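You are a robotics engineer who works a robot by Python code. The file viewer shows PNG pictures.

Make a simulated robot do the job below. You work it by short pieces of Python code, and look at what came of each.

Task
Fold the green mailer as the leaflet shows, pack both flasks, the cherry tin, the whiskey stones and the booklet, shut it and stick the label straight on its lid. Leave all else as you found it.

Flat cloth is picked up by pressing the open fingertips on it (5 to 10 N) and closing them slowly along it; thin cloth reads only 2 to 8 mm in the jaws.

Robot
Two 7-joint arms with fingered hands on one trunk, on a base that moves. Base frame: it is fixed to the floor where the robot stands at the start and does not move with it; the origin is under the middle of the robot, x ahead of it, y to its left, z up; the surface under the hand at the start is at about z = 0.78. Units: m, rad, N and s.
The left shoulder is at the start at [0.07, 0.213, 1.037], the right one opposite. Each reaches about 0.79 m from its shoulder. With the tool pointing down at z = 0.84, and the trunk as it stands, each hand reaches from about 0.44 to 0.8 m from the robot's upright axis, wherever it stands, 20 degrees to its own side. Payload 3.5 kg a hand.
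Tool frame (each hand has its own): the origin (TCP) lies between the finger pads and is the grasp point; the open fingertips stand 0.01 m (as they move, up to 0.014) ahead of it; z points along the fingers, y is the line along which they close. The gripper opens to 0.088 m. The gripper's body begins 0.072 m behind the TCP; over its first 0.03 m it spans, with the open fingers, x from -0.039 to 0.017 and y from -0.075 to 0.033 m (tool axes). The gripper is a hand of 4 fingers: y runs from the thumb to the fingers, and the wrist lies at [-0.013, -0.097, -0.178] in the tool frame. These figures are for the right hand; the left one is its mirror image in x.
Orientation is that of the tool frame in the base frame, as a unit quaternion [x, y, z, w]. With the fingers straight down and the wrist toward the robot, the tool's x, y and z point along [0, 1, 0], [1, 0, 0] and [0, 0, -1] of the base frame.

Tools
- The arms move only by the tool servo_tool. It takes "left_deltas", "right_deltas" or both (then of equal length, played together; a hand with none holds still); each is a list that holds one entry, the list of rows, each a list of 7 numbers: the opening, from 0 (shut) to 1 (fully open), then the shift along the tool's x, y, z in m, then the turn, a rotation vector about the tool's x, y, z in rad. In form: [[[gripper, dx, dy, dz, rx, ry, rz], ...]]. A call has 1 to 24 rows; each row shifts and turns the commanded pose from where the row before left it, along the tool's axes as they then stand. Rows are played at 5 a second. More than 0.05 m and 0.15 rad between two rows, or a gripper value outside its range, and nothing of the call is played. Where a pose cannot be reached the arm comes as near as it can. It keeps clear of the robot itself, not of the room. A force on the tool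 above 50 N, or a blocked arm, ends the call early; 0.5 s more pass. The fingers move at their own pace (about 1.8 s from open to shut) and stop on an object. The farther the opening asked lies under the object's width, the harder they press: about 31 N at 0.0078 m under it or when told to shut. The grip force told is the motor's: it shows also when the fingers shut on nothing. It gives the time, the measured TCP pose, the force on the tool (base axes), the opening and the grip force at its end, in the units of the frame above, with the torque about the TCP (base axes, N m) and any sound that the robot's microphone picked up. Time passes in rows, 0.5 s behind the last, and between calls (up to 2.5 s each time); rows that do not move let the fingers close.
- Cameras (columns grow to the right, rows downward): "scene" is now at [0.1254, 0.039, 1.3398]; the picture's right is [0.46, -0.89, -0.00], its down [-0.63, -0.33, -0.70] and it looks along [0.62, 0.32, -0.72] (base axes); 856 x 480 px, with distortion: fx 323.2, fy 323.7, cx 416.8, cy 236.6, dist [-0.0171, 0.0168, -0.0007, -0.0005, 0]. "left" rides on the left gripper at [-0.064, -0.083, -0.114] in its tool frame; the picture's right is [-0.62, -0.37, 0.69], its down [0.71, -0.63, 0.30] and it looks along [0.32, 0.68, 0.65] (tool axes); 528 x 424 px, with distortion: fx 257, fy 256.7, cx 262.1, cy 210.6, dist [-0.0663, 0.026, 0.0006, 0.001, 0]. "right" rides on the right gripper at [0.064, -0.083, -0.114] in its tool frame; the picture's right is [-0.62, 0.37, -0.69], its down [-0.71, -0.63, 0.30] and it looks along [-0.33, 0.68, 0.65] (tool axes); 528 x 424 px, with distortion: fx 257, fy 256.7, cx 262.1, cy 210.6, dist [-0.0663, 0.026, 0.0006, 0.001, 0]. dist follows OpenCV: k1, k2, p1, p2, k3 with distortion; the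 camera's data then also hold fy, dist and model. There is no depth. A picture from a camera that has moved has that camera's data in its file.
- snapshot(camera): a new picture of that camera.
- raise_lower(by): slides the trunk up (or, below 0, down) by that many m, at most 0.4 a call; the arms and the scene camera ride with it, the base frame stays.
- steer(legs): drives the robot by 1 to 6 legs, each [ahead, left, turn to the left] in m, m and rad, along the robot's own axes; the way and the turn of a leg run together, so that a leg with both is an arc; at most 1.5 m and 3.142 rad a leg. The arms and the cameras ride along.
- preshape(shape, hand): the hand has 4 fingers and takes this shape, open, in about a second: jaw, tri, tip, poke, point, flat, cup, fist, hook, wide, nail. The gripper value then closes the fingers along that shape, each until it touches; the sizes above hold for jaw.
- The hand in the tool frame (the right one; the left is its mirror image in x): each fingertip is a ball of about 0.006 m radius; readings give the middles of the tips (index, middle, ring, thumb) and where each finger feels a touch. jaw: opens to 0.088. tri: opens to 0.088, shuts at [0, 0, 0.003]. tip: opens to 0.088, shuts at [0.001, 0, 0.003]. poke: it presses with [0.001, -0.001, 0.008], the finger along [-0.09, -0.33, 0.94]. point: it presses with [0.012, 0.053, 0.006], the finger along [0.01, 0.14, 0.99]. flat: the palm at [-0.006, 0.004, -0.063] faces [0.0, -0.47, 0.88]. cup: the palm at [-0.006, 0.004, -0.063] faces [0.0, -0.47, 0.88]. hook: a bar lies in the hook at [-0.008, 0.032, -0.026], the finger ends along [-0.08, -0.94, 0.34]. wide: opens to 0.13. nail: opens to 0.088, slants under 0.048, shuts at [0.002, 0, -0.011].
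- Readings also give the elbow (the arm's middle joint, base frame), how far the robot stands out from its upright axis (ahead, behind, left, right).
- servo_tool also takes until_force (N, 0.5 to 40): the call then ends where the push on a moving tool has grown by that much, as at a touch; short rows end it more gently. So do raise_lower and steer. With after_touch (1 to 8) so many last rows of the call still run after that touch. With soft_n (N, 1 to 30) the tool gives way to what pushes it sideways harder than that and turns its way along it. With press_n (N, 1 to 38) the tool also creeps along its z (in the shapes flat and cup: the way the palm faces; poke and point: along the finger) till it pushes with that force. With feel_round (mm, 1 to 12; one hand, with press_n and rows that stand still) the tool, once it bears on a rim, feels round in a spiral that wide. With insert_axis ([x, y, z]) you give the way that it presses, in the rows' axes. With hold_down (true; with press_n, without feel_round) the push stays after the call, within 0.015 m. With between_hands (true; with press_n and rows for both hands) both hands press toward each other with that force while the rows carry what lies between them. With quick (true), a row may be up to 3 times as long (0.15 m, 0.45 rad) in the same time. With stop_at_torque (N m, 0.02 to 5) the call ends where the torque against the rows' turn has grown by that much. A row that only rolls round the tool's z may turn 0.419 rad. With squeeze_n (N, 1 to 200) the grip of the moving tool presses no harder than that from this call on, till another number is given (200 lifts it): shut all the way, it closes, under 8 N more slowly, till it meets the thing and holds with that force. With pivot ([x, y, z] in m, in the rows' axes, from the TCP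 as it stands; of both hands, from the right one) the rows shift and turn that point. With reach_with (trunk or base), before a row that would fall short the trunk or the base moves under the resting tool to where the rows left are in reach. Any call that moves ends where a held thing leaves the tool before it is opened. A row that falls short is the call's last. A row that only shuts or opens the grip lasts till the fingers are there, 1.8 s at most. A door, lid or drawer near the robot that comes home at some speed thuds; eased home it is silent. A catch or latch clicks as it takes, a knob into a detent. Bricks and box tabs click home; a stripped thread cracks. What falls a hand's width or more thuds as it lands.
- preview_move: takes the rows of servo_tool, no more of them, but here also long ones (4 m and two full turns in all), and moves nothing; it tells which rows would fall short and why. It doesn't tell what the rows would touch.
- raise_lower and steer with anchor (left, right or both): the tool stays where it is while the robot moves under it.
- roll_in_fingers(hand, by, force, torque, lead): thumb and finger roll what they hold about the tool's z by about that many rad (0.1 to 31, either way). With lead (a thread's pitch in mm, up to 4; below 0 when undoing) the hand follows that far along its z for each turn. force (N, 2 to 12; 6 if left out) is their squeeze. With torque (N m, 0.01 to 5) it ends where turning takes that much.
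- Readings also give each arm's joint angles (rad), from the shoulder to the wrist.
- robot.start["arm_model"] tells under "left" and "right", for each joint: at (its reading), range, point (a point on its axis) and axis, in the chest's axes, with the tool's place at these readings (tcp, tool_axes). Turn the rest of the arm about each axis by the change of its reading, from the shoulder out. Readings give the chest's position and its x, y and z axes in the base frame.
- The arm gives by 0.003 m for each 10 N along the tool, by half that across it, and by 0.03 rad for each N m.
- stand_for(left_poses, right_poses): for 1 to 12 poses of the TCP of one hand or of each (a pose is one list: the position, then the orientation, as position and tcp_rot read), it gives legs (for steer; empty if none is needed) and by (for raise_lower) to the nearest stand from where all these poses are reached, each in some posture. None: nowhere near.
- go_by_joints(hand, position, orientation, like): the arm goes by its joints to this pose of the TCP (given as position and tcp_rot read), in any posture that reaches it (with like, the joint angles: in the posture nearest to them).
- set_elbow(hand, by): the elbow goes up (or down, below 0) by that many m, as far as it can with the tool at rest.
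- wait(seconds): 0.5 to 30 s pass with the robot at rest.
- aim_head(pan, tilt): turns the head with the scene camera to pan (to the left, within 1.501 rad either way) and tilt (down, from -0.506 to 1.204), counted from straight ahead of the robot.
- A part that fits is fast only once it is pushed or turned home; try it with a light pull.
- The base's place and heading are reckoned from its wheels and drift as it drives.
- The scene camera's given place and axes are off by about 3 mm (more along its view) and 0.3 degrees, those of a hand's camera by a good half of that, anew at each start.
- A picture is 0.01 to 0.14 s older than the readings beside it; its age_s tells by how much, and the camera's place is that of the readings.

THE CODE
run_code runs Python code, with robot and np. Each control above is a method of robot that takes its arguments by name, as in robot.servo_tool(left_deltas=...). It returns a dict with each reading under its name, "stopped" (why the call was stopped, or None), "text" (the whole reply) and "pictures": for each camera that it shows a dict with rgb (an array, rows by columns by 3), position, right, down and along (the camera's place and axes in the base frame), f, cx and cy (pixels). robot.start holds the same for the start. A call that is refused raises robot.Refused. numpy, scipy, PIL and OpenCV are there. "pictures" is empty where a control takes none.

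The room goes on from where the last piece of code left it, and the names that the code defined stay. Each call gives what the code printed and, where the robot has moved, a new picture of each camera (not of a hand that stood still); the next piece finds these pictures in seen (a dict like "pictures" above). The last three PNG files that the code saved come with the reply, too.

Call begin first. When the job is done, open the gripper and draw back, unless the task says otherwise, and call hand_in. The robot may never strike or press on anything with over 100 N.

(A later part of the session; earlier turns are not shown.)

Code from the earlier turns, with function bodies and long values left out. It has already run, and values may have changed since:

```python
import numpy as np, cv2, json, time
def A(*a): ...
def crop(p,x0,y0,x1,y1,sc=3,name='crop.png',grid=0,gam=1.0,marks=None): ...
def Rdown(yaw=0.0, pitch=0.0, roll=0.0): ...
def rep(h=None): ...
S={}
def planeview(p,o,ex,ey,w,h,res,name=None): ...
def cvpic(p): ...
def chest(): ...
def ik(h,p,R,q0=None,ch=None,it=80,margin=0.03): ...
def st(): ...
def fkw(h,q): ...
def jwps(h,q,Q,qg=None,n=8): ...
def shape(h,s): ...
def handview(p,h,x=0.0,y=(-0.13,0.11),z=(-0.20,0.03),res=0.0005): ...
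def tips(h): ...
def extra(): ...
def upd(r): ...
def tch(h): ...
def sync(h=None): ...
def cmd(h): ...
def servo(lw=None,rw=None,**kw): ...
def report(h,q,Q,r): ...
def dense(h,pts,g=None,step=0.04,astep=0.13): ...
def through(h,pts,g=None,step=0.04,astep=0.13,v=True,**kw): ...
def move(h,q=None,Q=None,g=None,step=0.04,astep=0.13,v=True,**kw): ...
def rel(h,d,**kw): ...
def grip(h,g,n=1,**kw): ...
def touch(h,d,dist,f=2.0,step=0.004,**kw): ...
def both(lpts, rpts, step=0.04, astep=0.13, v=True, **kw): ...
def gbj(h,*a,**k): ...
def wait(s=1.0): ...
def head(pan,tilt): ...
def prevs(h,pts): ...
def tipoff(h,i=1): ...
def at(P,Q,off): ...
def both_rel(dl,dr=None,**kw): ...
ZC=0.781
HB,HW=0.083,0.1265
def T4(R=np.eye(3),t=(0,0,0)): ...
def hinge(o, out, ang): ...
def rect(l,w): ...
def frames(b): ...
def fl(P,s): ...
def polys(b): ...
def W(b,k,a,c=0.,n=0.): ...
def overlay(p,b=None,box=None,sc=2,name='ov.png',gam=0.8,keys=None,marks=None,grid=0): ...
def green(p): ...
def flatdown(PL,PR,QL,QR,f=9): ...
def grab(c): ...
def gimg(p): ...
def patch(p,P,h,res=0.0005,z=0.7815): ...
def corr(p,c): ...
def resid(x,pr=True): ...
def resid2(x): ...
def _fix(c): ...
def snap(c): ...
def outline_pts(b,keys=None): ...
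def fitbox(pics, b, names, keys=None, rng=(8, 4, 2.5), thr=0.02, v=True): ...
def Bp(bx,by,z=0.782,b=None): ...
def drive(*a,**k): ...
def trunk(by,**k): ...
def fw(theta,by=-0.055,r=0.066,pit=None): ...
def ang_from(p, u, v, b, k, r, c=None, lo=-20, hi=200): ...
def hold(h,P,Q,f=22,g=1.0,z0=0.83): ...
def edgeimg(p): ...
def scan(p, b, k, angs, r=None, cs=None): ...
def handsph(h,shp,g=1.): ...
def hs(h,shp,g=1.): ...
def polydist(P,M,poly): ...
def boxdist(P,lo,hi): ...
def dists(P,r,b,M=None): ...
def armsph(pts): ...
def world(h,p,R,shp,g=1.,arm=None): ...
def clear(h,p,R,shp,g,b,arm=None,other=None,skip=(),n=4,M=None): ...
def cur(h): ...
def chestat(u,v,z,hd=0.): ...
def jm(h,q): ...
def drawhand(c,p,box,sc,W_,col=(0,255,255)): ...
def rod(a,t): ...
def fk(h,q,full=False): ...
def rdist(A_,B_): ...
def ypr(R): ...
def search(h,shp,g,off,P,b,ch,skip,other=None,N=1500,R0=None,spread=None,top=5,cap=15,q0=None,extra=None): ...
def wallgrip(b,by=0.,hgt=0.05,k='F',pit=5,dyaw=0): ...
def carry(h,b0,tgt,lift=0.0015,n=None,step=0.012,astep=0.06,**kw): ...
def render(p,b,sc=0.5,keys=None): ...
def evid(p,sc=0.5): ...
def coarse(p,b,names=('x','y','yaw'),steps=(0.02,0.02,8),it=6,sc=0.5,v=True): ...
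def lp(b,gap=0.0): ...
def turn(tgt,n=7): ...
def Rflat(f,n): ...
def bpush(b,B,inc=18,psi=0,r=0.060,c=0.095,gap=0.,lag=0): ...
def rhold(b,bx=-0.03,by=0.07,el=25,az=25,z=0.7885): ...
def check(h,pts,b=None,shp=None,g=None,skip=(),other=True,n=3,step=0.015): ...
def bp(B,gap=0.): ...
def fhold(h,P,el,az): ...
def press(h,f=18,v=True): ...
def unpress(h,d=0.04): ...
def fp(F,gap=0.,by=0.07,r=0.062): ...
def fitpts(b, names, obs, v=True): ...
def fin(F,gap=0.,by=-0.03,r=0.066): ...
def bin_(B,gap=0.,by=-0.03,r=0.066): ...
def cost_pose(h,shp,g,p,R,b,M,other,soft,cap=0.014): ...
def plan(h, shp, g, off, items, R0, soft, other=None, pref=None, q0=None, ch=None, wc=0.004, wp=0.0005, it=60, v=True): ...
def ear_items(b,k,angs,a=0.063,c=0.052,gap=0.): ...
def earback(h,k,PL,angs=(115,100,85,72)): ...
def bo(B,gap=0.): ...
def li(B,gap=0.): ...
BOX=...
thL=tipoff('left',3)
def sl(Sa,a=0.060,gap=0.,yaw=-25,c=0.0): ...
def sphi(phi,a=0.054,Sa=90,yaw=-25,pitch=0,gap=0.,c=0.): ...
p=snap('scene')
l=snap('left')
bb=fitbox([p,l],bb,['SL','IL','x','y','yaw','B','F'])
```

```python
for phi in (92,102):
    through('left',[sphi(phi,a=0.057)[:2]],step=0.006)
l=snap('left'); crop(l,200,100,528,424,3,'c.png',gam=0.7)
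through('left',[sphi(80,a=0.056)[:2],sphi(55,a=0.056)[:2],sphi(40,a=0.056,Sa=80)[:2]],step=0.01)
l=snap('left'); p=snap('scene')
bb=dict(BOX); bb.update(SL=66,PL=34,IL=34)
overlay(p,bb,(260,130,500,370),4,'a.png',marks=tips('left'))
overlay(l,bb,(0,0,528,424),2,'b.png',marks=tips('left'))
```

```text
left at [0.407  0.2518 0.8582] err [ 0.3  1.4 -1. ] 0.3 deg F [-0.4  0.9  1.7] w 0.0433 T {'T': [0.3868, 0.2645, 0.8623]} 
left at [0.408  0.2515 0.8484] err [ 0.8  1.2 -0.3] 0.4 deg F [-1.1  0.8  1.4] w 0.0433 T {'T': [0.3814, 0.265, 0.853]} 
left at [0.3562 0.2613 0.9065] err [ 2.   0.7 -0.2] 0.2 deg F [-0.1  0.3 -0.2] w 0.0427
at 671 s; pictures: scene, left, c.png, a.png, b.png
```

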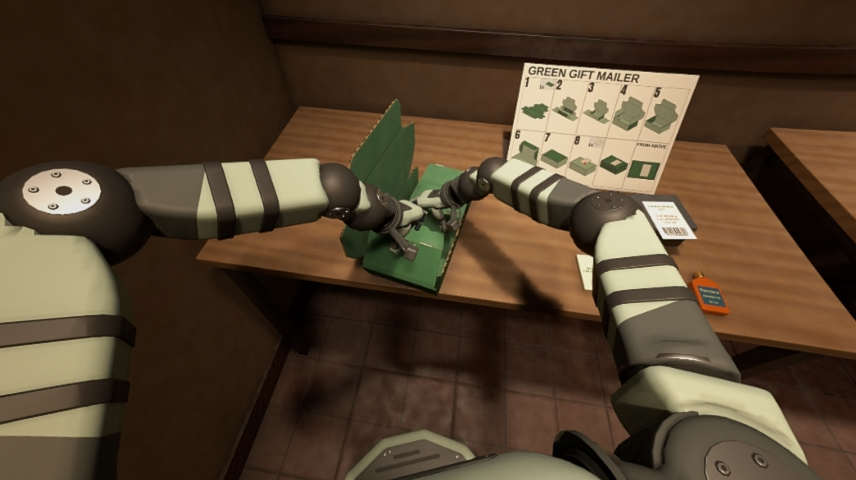

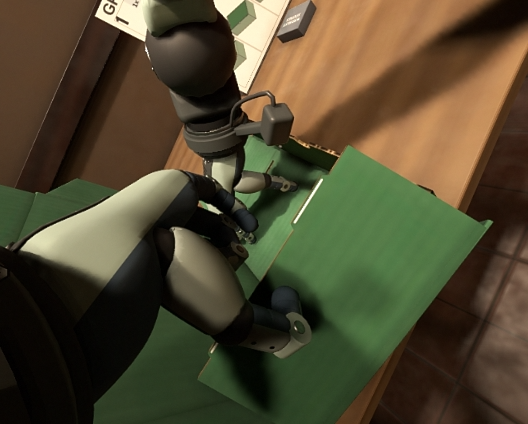

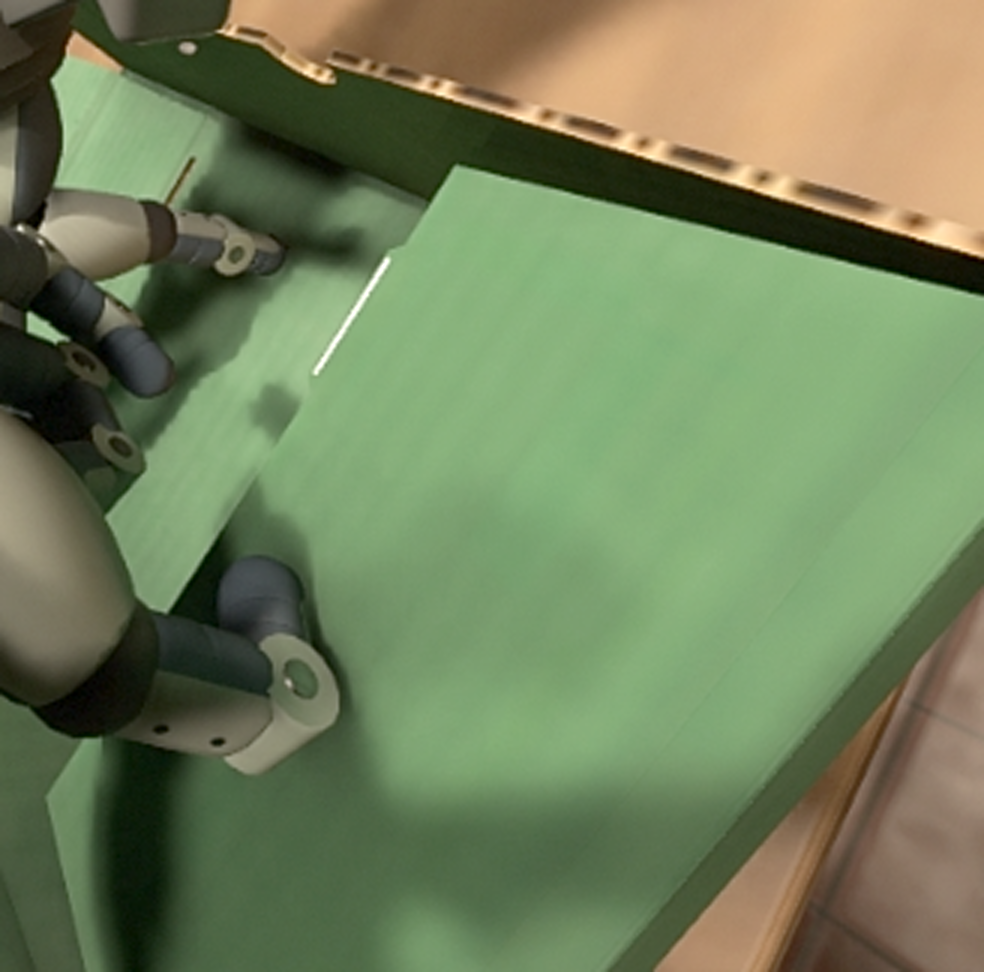

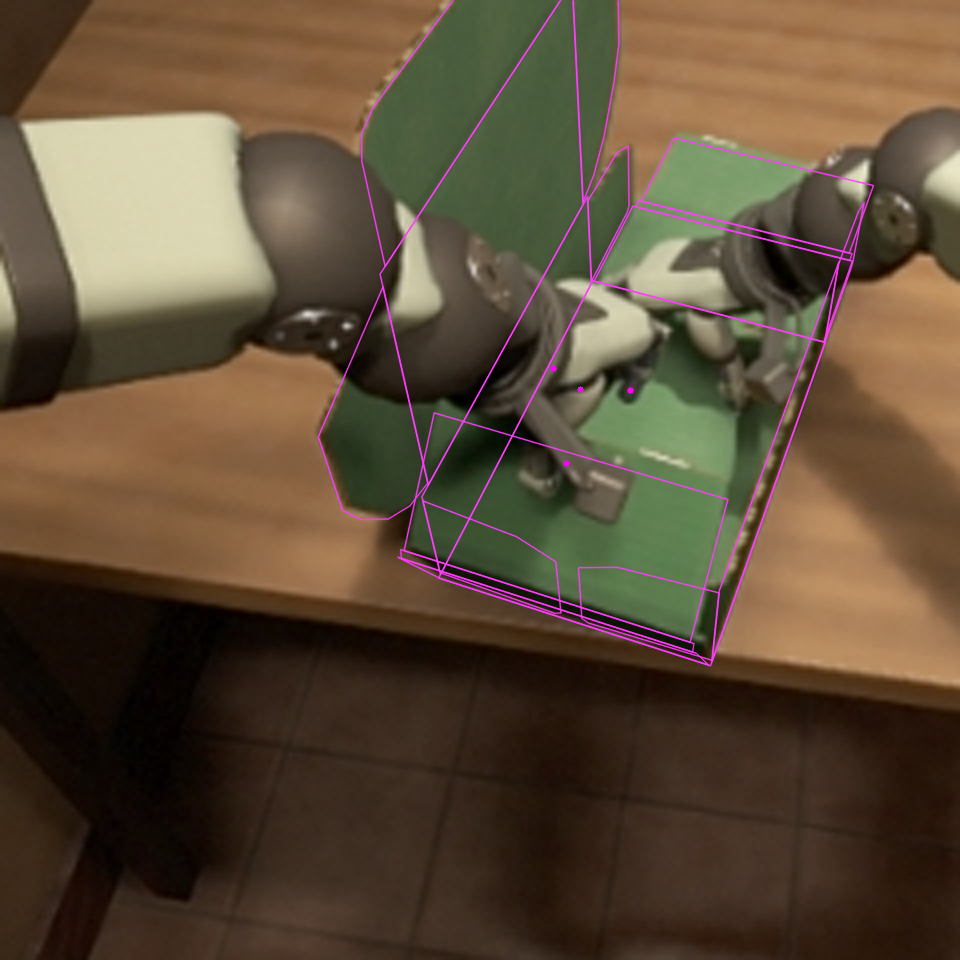

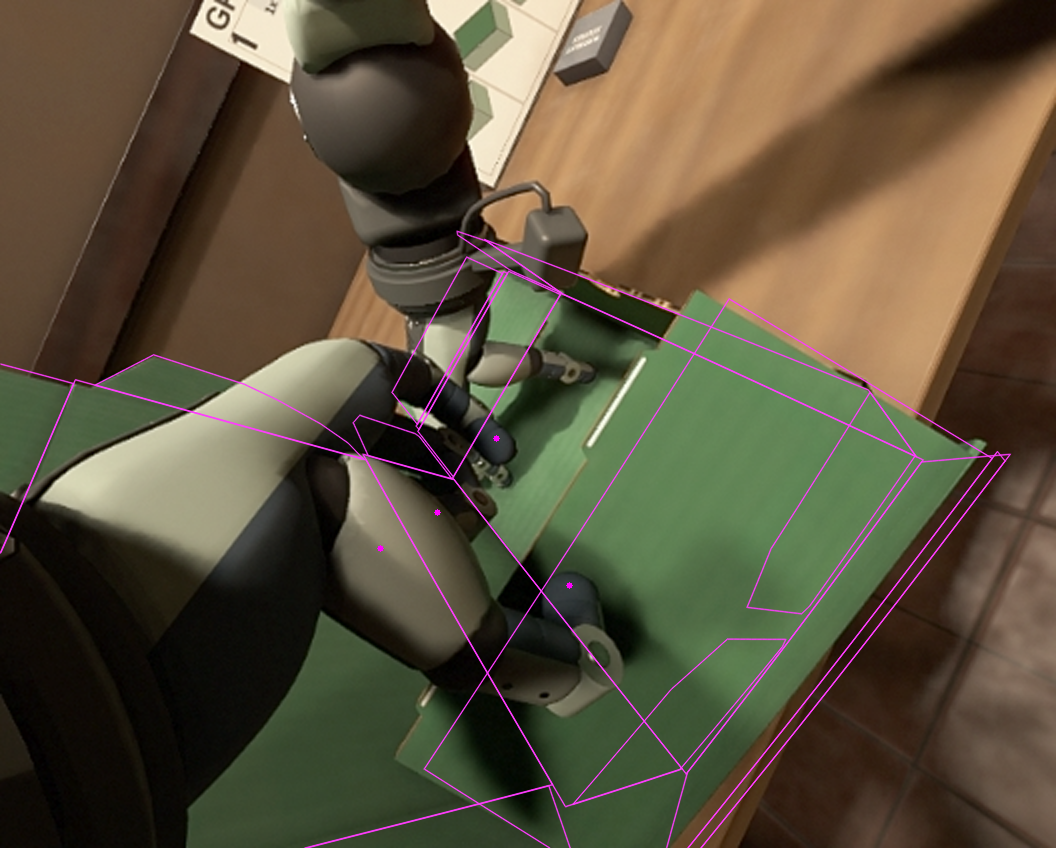

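```python
BOX.update(SL=70,PL=55,IL=13)
def jw(g): return 0.013+0.087*g     # distance between tip centres
def rollpose(h,side,xf,zf,g,yaw,c=0.,pitch=0.,b=None):
    # middle fingertip at xf inward of the side hinge, zf above the base plane
    b=BOX if b is None else b; sg=1 if side=='L' else -1
    P=Bp(c,sg*(HW-xf),ZC+zf,b); Q=Rdown(yaw,pitch); off=A(0.009 if h=='left' else -0.009,jw(g)/2,0.003)
    return at(P,Q,off),Q,g
def sec(Sa,P_,I_,a,n=-0.0075):
    bb=dict(BOX); bb.update(SL=Sa,PL=P_,IL=I_,x=0,y=0,yaw=0); w=W(bb,'IL',a,0,n); return HW-w[1],w[2]-ZC
STEPS=[(70,55,13,0.055,1.0),(80,60,15,0.055,1.0),(90,70,20,0.055,0.85),(90,80,25,0.055,0.75),(90,88,32,0.055,0.66),(90,90,45,0.056,0.56),(90,90,60,0.057,0.42),(90,90,75,0.057,0.26),(90,90,88,0.057,0.1)]
YW=-13
q=np.array(S['left_joint angles'])
for Sa,P_,I_,a,g in STEPS:
    xf,zf=sec(Sa,P_,I_,a); p_,Q,g=rollpose('left','L',xf,zf,g,YW); bb=dict(BOX); bb.update(SL=Sa,PL=P_,IL=I_)
    q,e,an,arm=ik('left',p_,Q,q)
    print(Sa,P_+I_,'xf %.3f zf %.3f xt %.3f'%(xf,zf,xf-jw(g)),clear('left',p_,Q,'jaw',g,bb,arm,other=cur('right'),skip=[('IL',['I3','M3','R3'])]),'%.3f'%e,jm('left',q))
xf,zf=sec(70,55,13,0.055); pS,QS,_=rollpose('left','L',xf-0.01,zf+0.035,1.0,YW)
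up=[(cmd('left')[0]+A(-0.015,0,0.05),cmd('left')[1]),(pS+A(0,0,0.01),QS)]
check('left',up,skip=[('IL',['T3'])]); 
if prevs('left',up):
    through('left',up,step=0.02); shape('left','jaw'); sync('left'); rep('left')
l=snap('left'); overlay(l,BOX,(0,0,528,424),2,'b.png',marks=tips('left'))
```

```text
70 68 xf 0.013 zf 0.123 xt -0.087 [(7.1, 'IL', 'M2'), (48.0, 'FL', 'I3'), (49.9, 'BL', 'R3'), (52.0, 'LL', 'palm')] 0.000 (0.53, 4)
80 75 xf 0.038 zf 0.113 xt -0.062 [(10.8, 'IL', 'M2'), (48.3, 'LL', 'ring'), (50.0, 'FL', 'I3'), (52.6, 'BL', 'R3')] 0.000 (0.57, 2)
90 90 xf 0.062 zf 0.090 xt -0.025 [(13.3, 'IL', 'M2'), (20.5, 'SL', 'T3'), (31.1, 'FL', 'T3'), (34.1, 'BL', 'T3')] 0.000 (0.5, 2)
90 105 xf 0.062 zf 0.074 xt -0.016 [(9.1, 'SL', 'T3'), (12.4, 'IL', 'I2'), (14.9, 'FL', 'T3'), (17.9, 'BL', 'T3')] 0.000 (0.48, 2)
90 120 xf 0.058 zf 0.059 xt -0.012 [(5.0, 'SL', 'T3'), (6.1, 'FL', 'T3'), (10.5, 'BL', 'T3'), (11.3, 'IL', 'I2')] 0.000 (0.48, 2)
90 135 xf 0.052 zf 0.046 xt -0.010 [(2.8, 'SL', 'T3'), (4.0, 'FL', 'T3'), (9.2, 'BL', 'T3'), (10.3, 'IL', 'I2')] 0.000 (0.47, 2)
90 150 xf 0.042 zf 0.034 xt -0.008 [(0.7, 'SL', 'T3'), (1.9, 'FL', 'T3'), (8.2, 'BL', 'T3'), (9.5, 'IL', 'T1')] 0.000 (0.47, 2)
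90 165 xf 0.029 zf 0.027 xt -0.007 [(-0.2, 'SL', 'T3'), (1.0, 'FL', 'T3'), (8.0, 'IL', 'I2'), (8.1, 'BL', 'T3')] 0.000 (0.48, 2)
90 178 xf 0.016 zf 0.023 xt -0.005 [(-1.7, 'SL', 'T3'), (-0.5, 'FL', 'T3'), (4.4, 'IL', 'I2'), (7.9, 'BL', 'T3')] 0.000 (0.49, 2)
check left [(25.6, 'IL', 'I3'), (39.8, 'T', 'ring'), (39.9, 'L', 'ring')] ik 0.000 [ 2.1   0.24  1.2   2.04  0.9   0.26 -0.35]
left at [0.2718 0.2766 0.953 ] err [0.8 1.2 0.7] 0.2 deg F [-0.5 -0.3  0.7] w 0.0427  
left p [0.2719 0.2766 0.9527] q [ 0.7826  0.6225  0.0012 -0.0019] F [ 0.2923 -0.0675  0.    ] M [0.012  0.0075 0.02  ] w 0.0832 gf 0.0 jaw
at 674 s; pictures: scene, left, b.png
```

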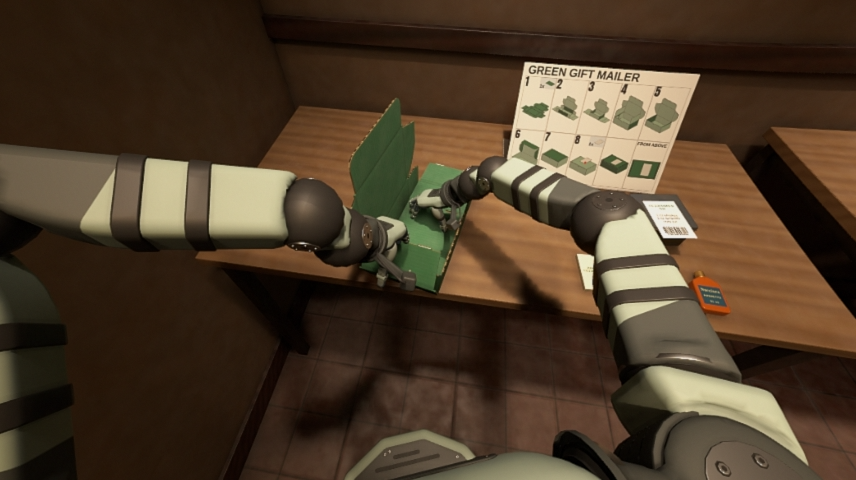

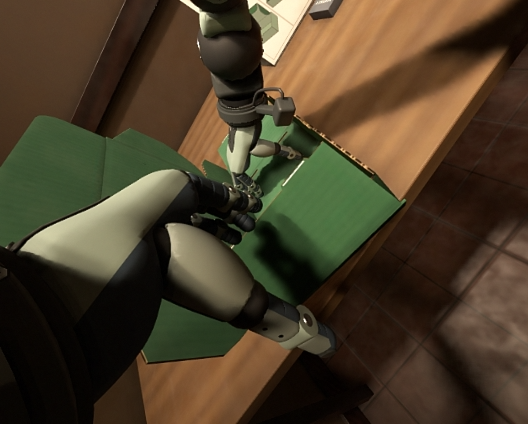

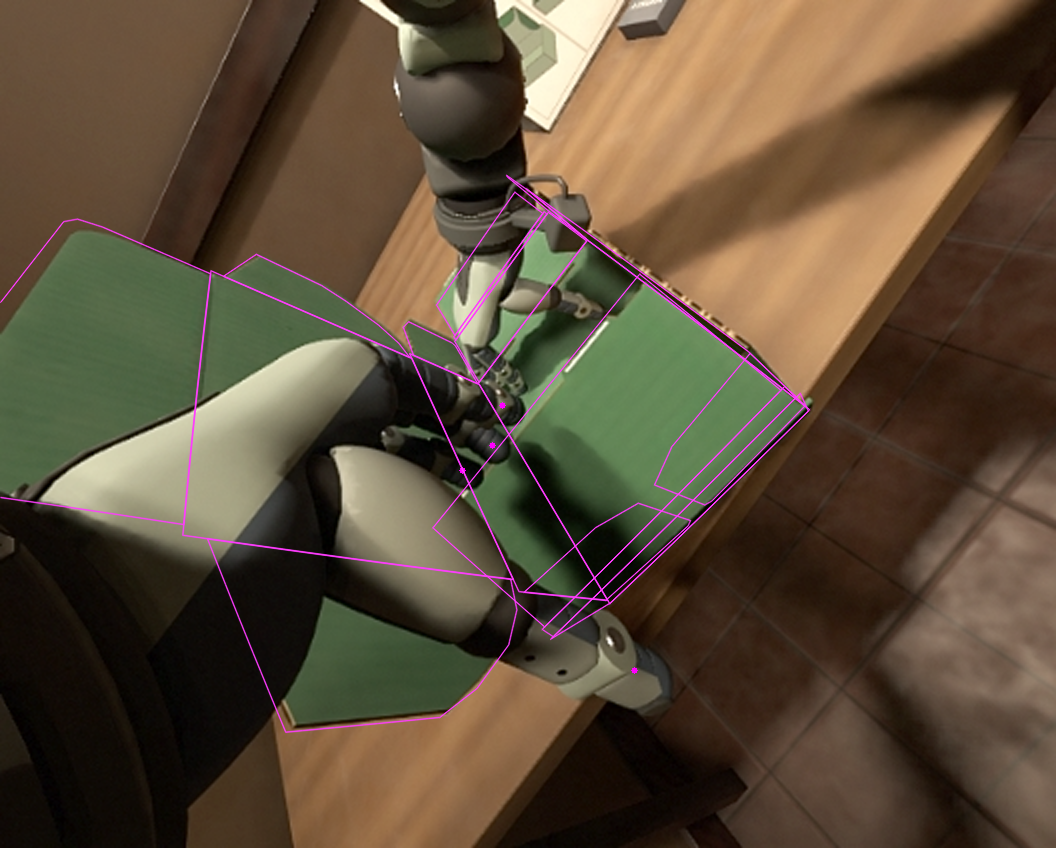

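```python
def rstep(h,side,s,yaw,dx=0.,dz=0.,step=0.007,**kw):
    Sa,P_,I_,a,g=s; xf,zf=sec(Sa,P_,I_,a); p_,Q,g=rollpose(h,side,xf+dx,zf+dz,g,yaw)
    r=through(h,[(p_,Q,g)],step=step,**kw); return r
for s in STEPS[:5]:
    r=rstep('left','L',s,YW,step=0.012 if s[0]==70 else 0.007)
    if r['stopped'] or np.linalg.norm(S['left_contact_force'])>10: break
bb=dict(BOX); bb.update(SL=90,PL=88,IL=32)
l=snap('left'); p=snap('scene')
overlay(p,bb,(260,130,500,370),4,'a.png',marks=tips('left'))
overlay(l,bb,(0,0,528,424),2,'b.png',marks=tips('left'));crop(l,200,100,528,424,3,'c.png',gam=0.7); rep()
```

```text
left at [0.2815 0.273  0.906 ] err [ 0.6 -0.5 -1.3] 0.3 deg F [0.5 0.7 0.7] w 0.0809  
left at [0.3059 0.2666 0.8964] err [-0.1 -2.  -0.9] 0.3 deg F [-0.5  0.   0.1] w 0.0795 T {'M': [0.3579, 0.2644, 0.887]} 
left at [0.3359 0.2611 0.8729] err [ 0.5 -1.6 -1. ] 0.3 deg F [-0.9  0.1  1.6] w 0.0712 T {'M': [0.3803, 0.2577, 0.8636]} 
left at [0.3397 0.2601 0.8574] err [-0.3 -1.5 -0.8] 0.2 deg F [-0.4 -0.1  1.7] w 0.0633 T {'M': [0.3785, 0.2575, 0.8484]} 
left at [0.3414 0.2603 0.8441] err [ 1.1 -1.1  0.9] 0.3 deg F [-0.7  0.3  2.1] w 0.0585 T {'M': [0.3771, 0.2585, 0.834]} 
left p [0.3414 0.2603 0.8441] q [ 0.7826  0.6225  0.0012 -0.0019] F [-0.6596  0.2549  2.1   ] M [ 0.0007 -0.0412  0.01  ] w 0.0585 gf 0.1 jaw
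right p [0.5054 0.2417 0.7899] q [0.1973 0.9802 0.0135 0.0056] F [ 0.3823  0.3223 16.6   ] M [-0.1589  0.0675  0.02  ] w 0.0784 gf 0.4 jaw
at 680 s; pictures: scene, left, a.png, b.png, c.png
```

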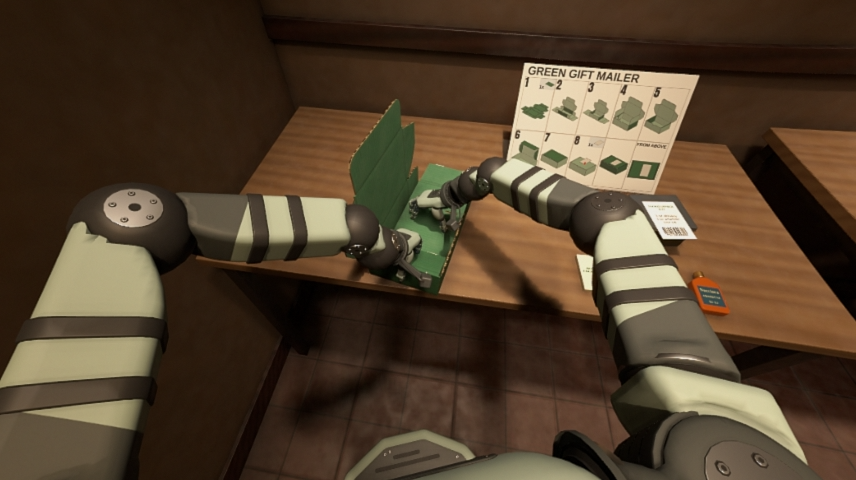

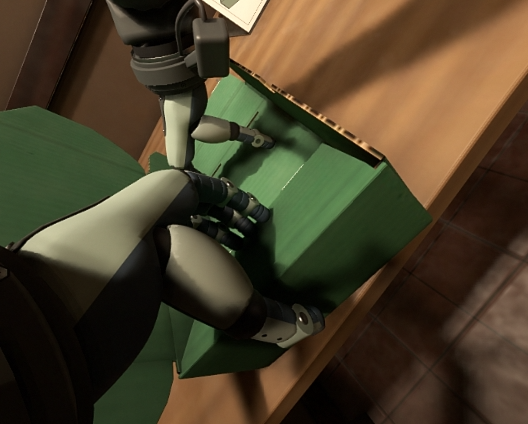

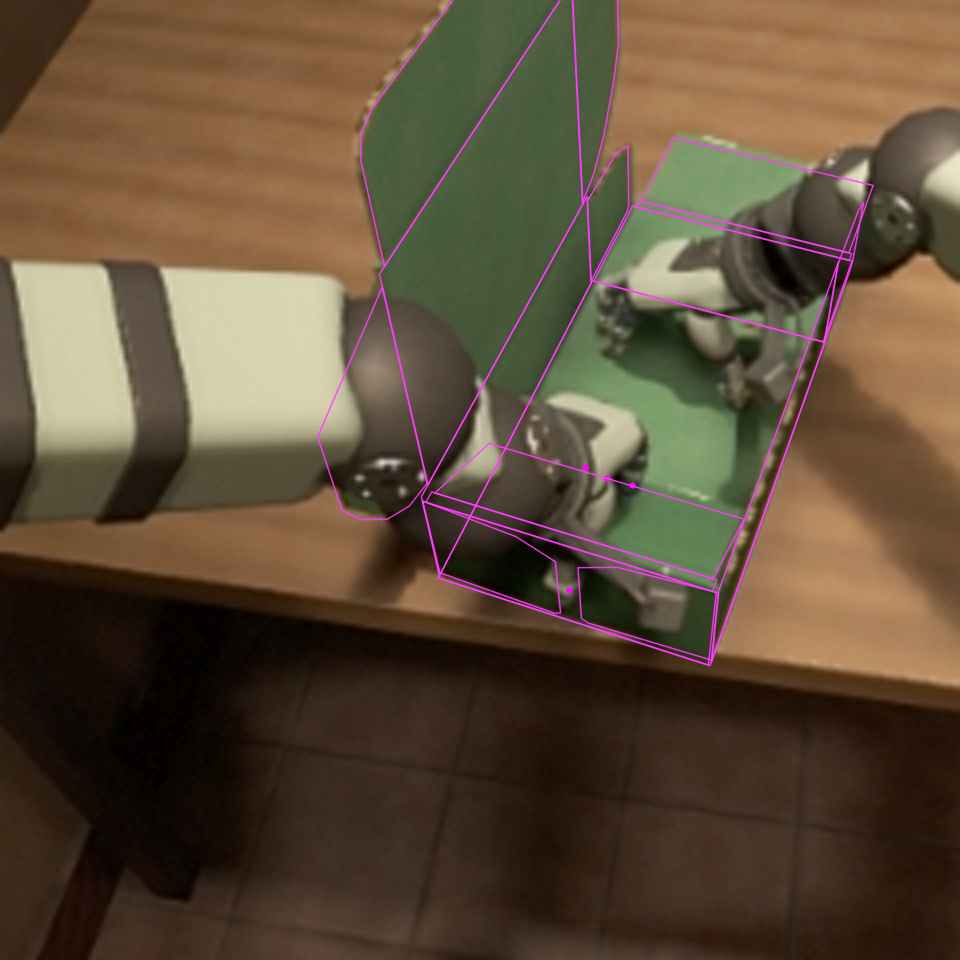

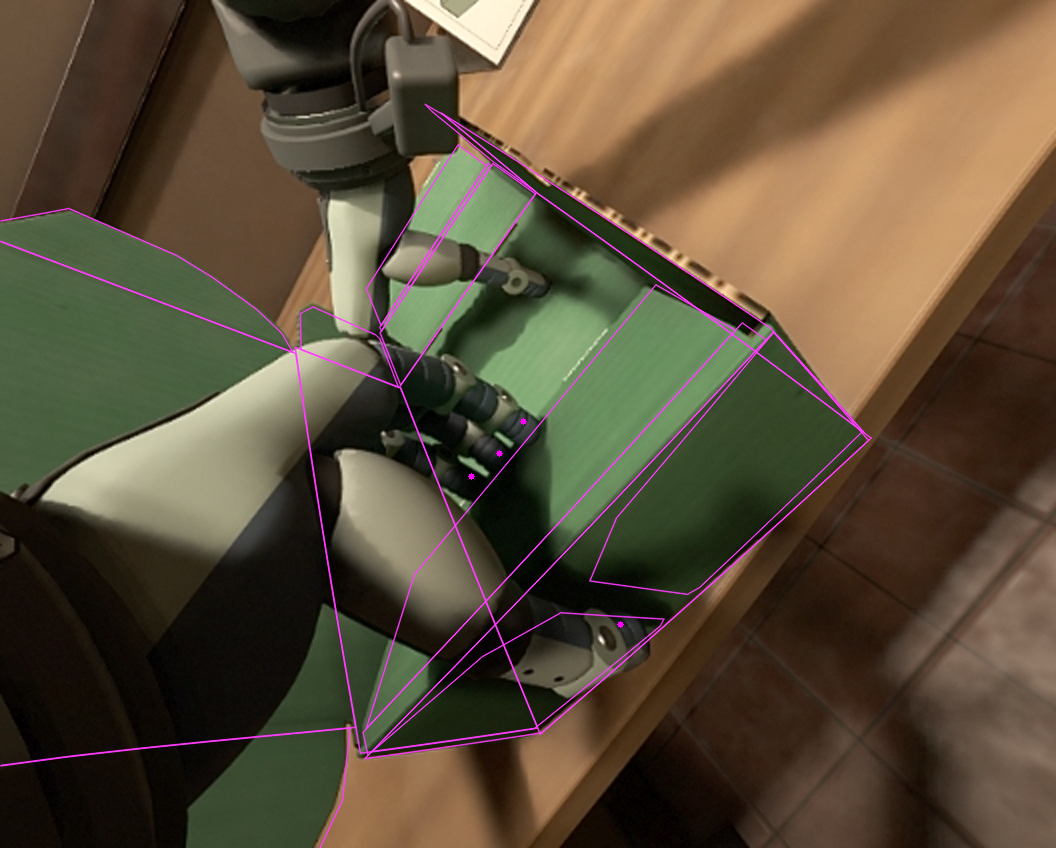

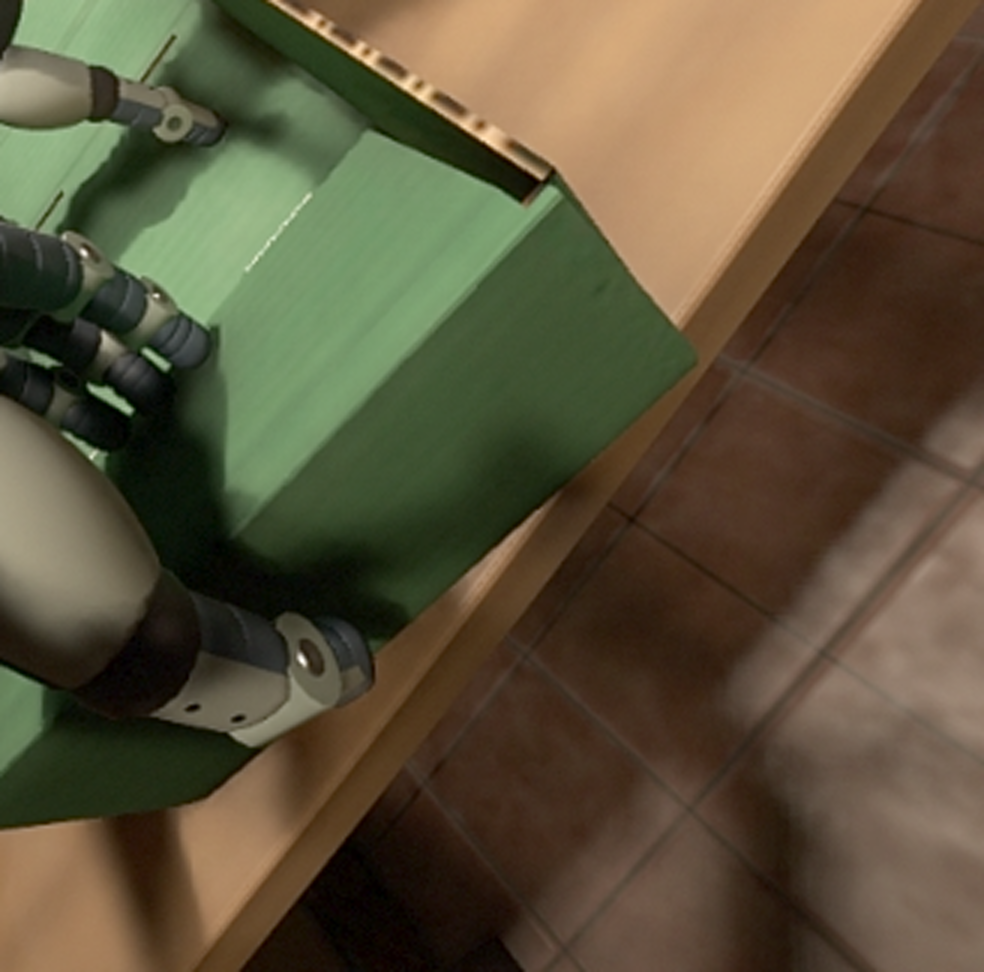

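```python
for s in STEPS[5:8]:
    r=rstep('left','L',s,YW,step=0.006); print('gf',S['left_grip_force'])
    if r['stopped'] or np.linalg.norm(S['left_contact_force'])>10: break
bb=dict(BOX); bb.update(SL=90,PL=90,IL=75)
l=snap('left'); rr=snap('right')
overlay(rr,bb,(0,0,528,424),2,'a.png',marks=tips('left'))
overlay(l,bb,(0,0,528,424),2,'b.png',marks=tips('left'));crop(l,200,100,528,424,3,'c.png',gam=0.7); rep()
```

```text
left at [0.3397 0.2601 0.8314] err [ 1.5 -1.6  1.7] 0.1 deg F [ 1.3 -0.1  2.6] w 0.0485 T {'I': [0.3664, 0.2496, 0.8261], 'M': [0.3701, 0.2627, 0.823]} 
gf 0.0
left at [0.3343 0.261  0.8182] err [-0.1 -1.2 -0.2] 0.2 deg F [1.1 0.3 0.9] w 0.041 T {'I': [0.3563, 0.2503, 0.8124], 'T': [0.3176, 0.2642, 0.8157]} 
gf 5.1
left at [0.329 0.262 0.811] err [ 0.6 -1.1  0.1] 0.2 deg F [ 1.5 -0.7  3.6] w 0.0294 T {'I': [0.3449, 0.2537, 0.8069], 'M': [0.348, 0.2666, 0.8068], 'T': [0.3195, 0.2642, 0.8097]} 
gf 12.0
left p [0.329 0.262 0.811] q [ 0.7826  0.6225  0.0011 -0.0009] F [ 1.4915 -0.6522  3.6   ] M [-0.006  -0.0705  0.02  ] w 0.0294 gf 12.0 jaw
right p [0.5054 0.2416 0.7899] q [0.1973 0.9802 0.0135 0.0056] F [-0.757   0.2774 15.5   ] M [-0.1424  0.0945 -0.02  ] w 0.0784 gf 0.2 jaw
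at 683 s; pictures: scene, left, a.png, b.png, c.png
```

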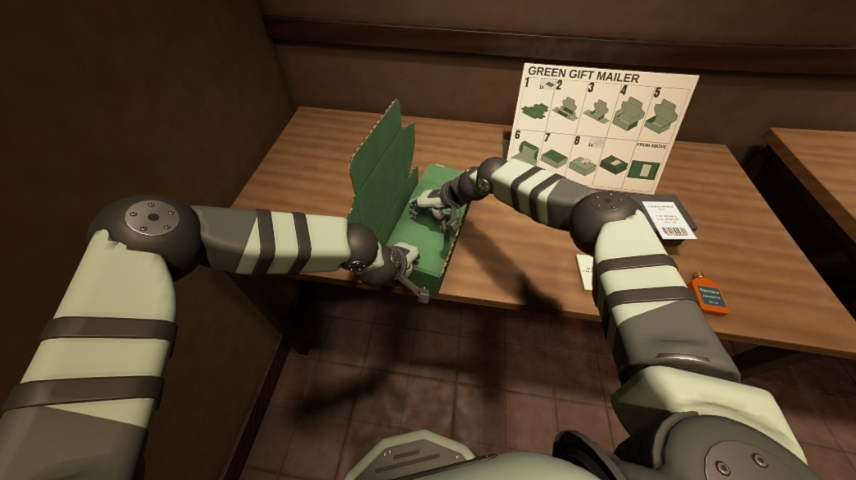

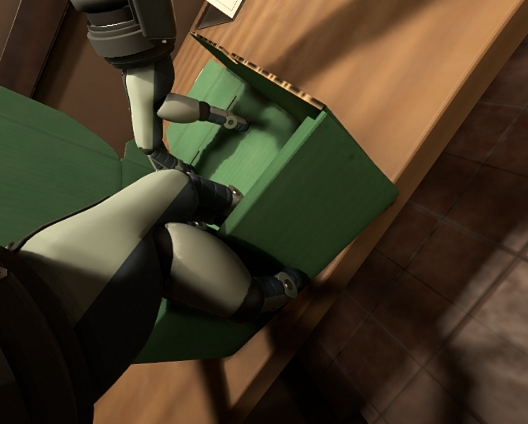

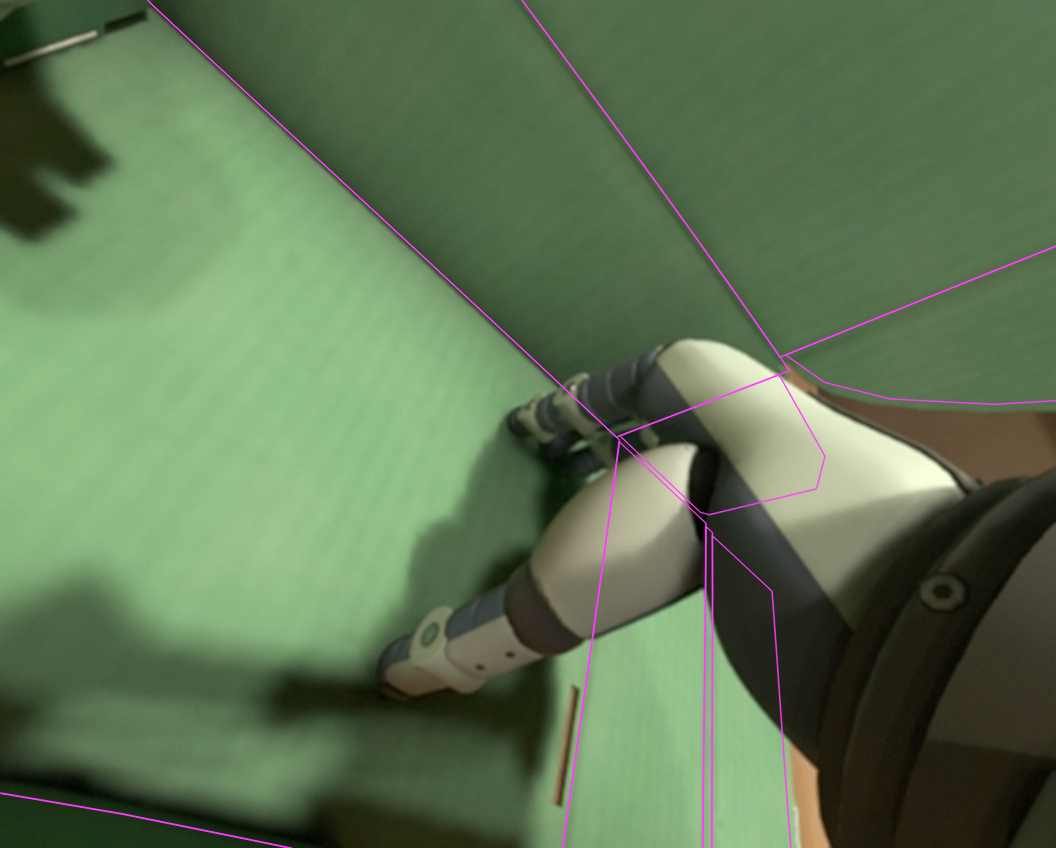

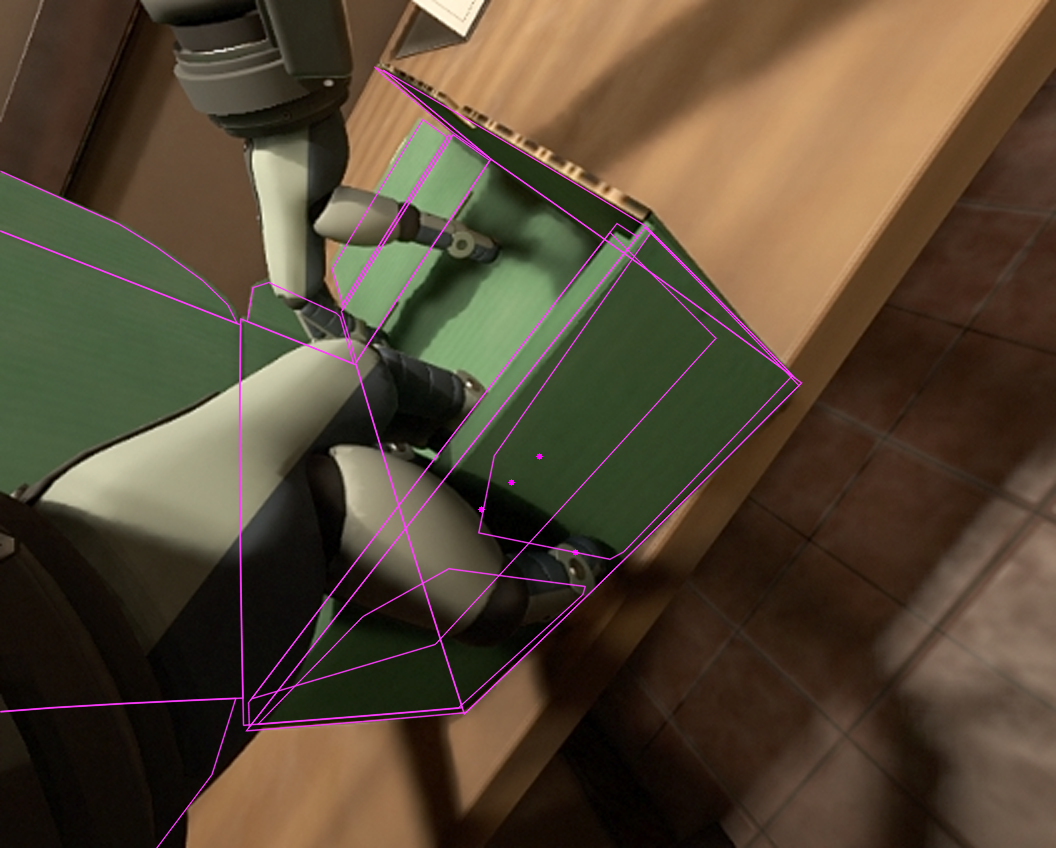

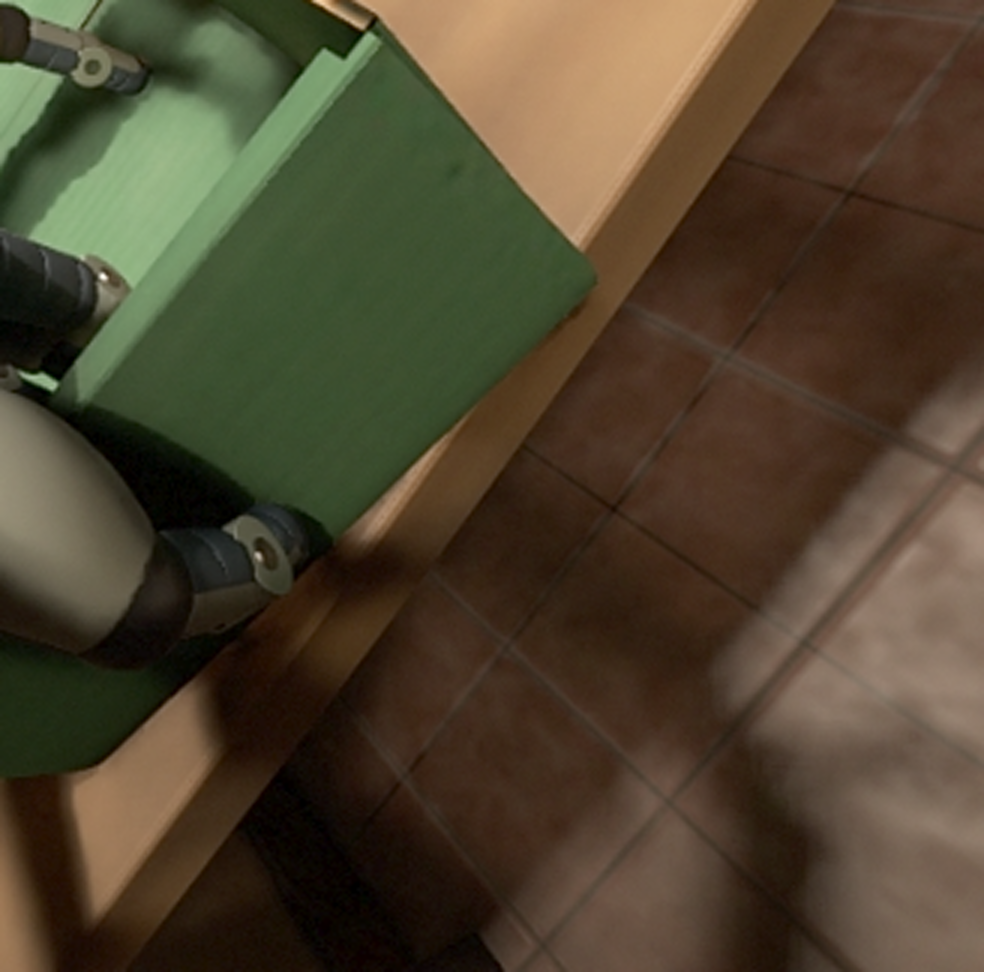

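```python
r=rstep('left','L',(90,90,82,0.057,0.17),YW,step=0.002,squeeze_n=22); print('gf',S['left_grip_force']); print(r['text'][-600:])
rr=snap('right'); crop(rr,0,0,160,100,6,'a.png',gam=0.7)
```

```text
left at [0.3272 0.2613 0.8098] err [ 1.5 -2.2  1.2] 0.4 deg F [ 2.8 -0.6  6.1] w 0.0252 T {'I': [0.3424, 0.2525, 0.8054], 'M': [0.3448, 0.2664, 0.8057], 'R': [0.3469, 0.28, 0.8098], 'T': [0.3173, 0.2642, 0.809]} 
gf 19.5
, -0.0002], [0.0007, -0.0492, 0.0021]]
right_touch: [[0.0054, 0.0428, 0.0091], [-0.0075, 0.0468, 0.0087], -, [0.0012, -0.0527, 0.0051]]
right_joint angles: [1.45, 0.463, 1.272, 0.951, 0.55, -0.269, -1.74]
right_elbow: [0.2774, 0.042, 1.0956]
left joints allow a turn about the tool's z of: [2.094, -1.047]
trunk travel left (down, up): [-0.699, 0.141]
robot x, y, heading: [-0.1831, 0.1187, 0.577]
stands out: [0.707, 0.265, 0.28, 0.392]
chest position: [-0.1831, 0.1204, 1.1377]
chest axes: [[0.8379, 0.5459, -0.0014], [-0.5459, 0.8379, 0.0004], [0.0014, 0.0005, 1.0]]
head pan, tilt: [-0.202, 0.92]
at 684 s; pictures: scene, left, a.png
```

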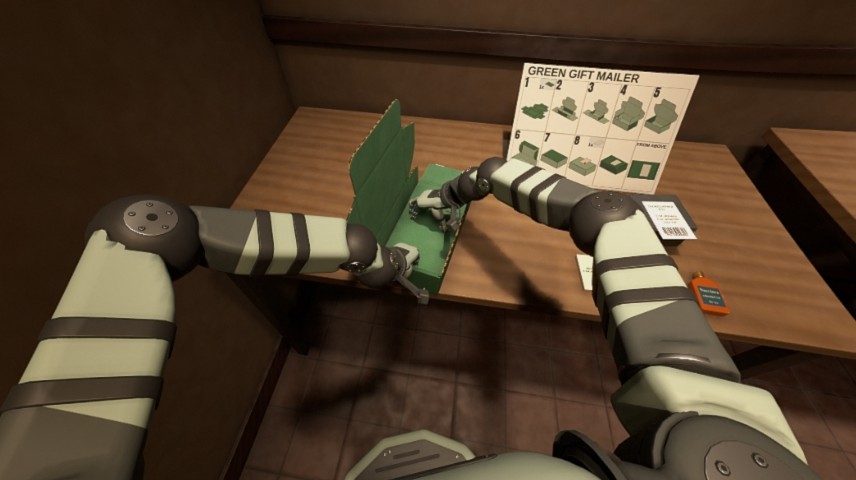

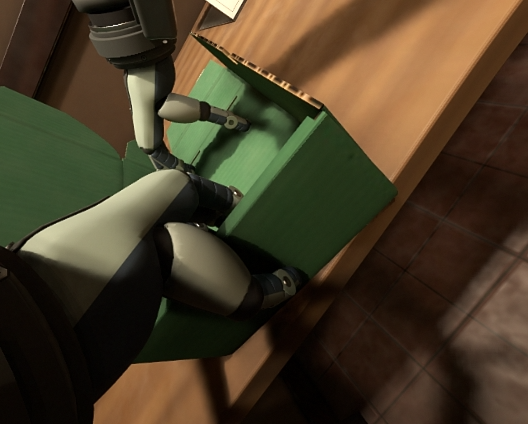

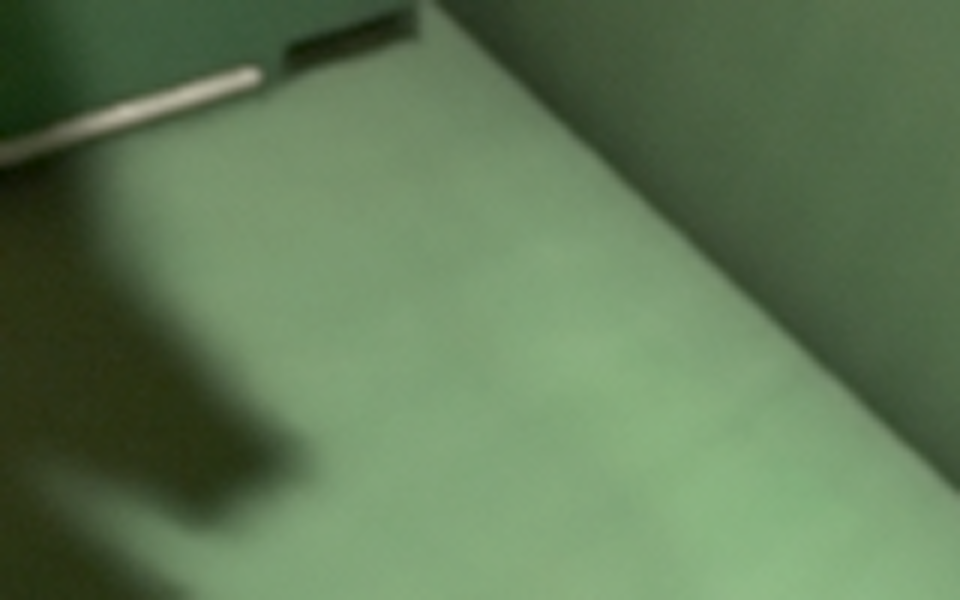

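```python
r=wait(1.5); rep(); print(tips('left')); print(tch('left')); print(r['text'][:200])
rr=snap('right'); crop(rr,0,0,160,100,6,'a.png',gam=0.7)
l=snap('left'); crop(l,230,60,420,240,5,'b.png',gam=0.7)
```

```text
left p [0.3267 0.2615 0.8099] q [0.7817 0.6236 0.0009 0.0011] F [ 2.7433 -0.1202  5.9   ] M [ 0.0075 -0.1454 -0.04  ] w 0.0234 gf 21.9 jaw
right p [0.5053 0.2416 0.7899] q [0.1973 0.9802 0.0135 0.0056] F [-0.2248  0.3598 15.5   ] M [-0.1349  0.0825 -0.02  ] w 0.0784 gf 1.3 jaw
[[0.3443 0.2507 0.8069]
 [0.3484 0.2672 0.8068]
 [0.3511 0.2794 0.8097]
 [0.3138 0.2633 0.8085]]
{'I': array([0.3415, 0.2512, 0.806 ]), 'M': array([0.3448, 0.2666, 0.8053]), 'R': array([0.3465, 0.2803, 0.8086]), 'T': array([0.3177, 0.2633, 0.8097])}
t: 685.8
left_position: [0.2595, 0.3283, 0.8099]
left_tcp_rot: [0.706, 0.708, 0.001, 0.001]
left_contact_force: [2.7, 0.5, 5.9]
left_mean force: [2.88, 0.51, 5.95]
left_moment: [0.04, -0.14, -0.04]
le
at 686 s; pictures: scene, a.png, b.png
```

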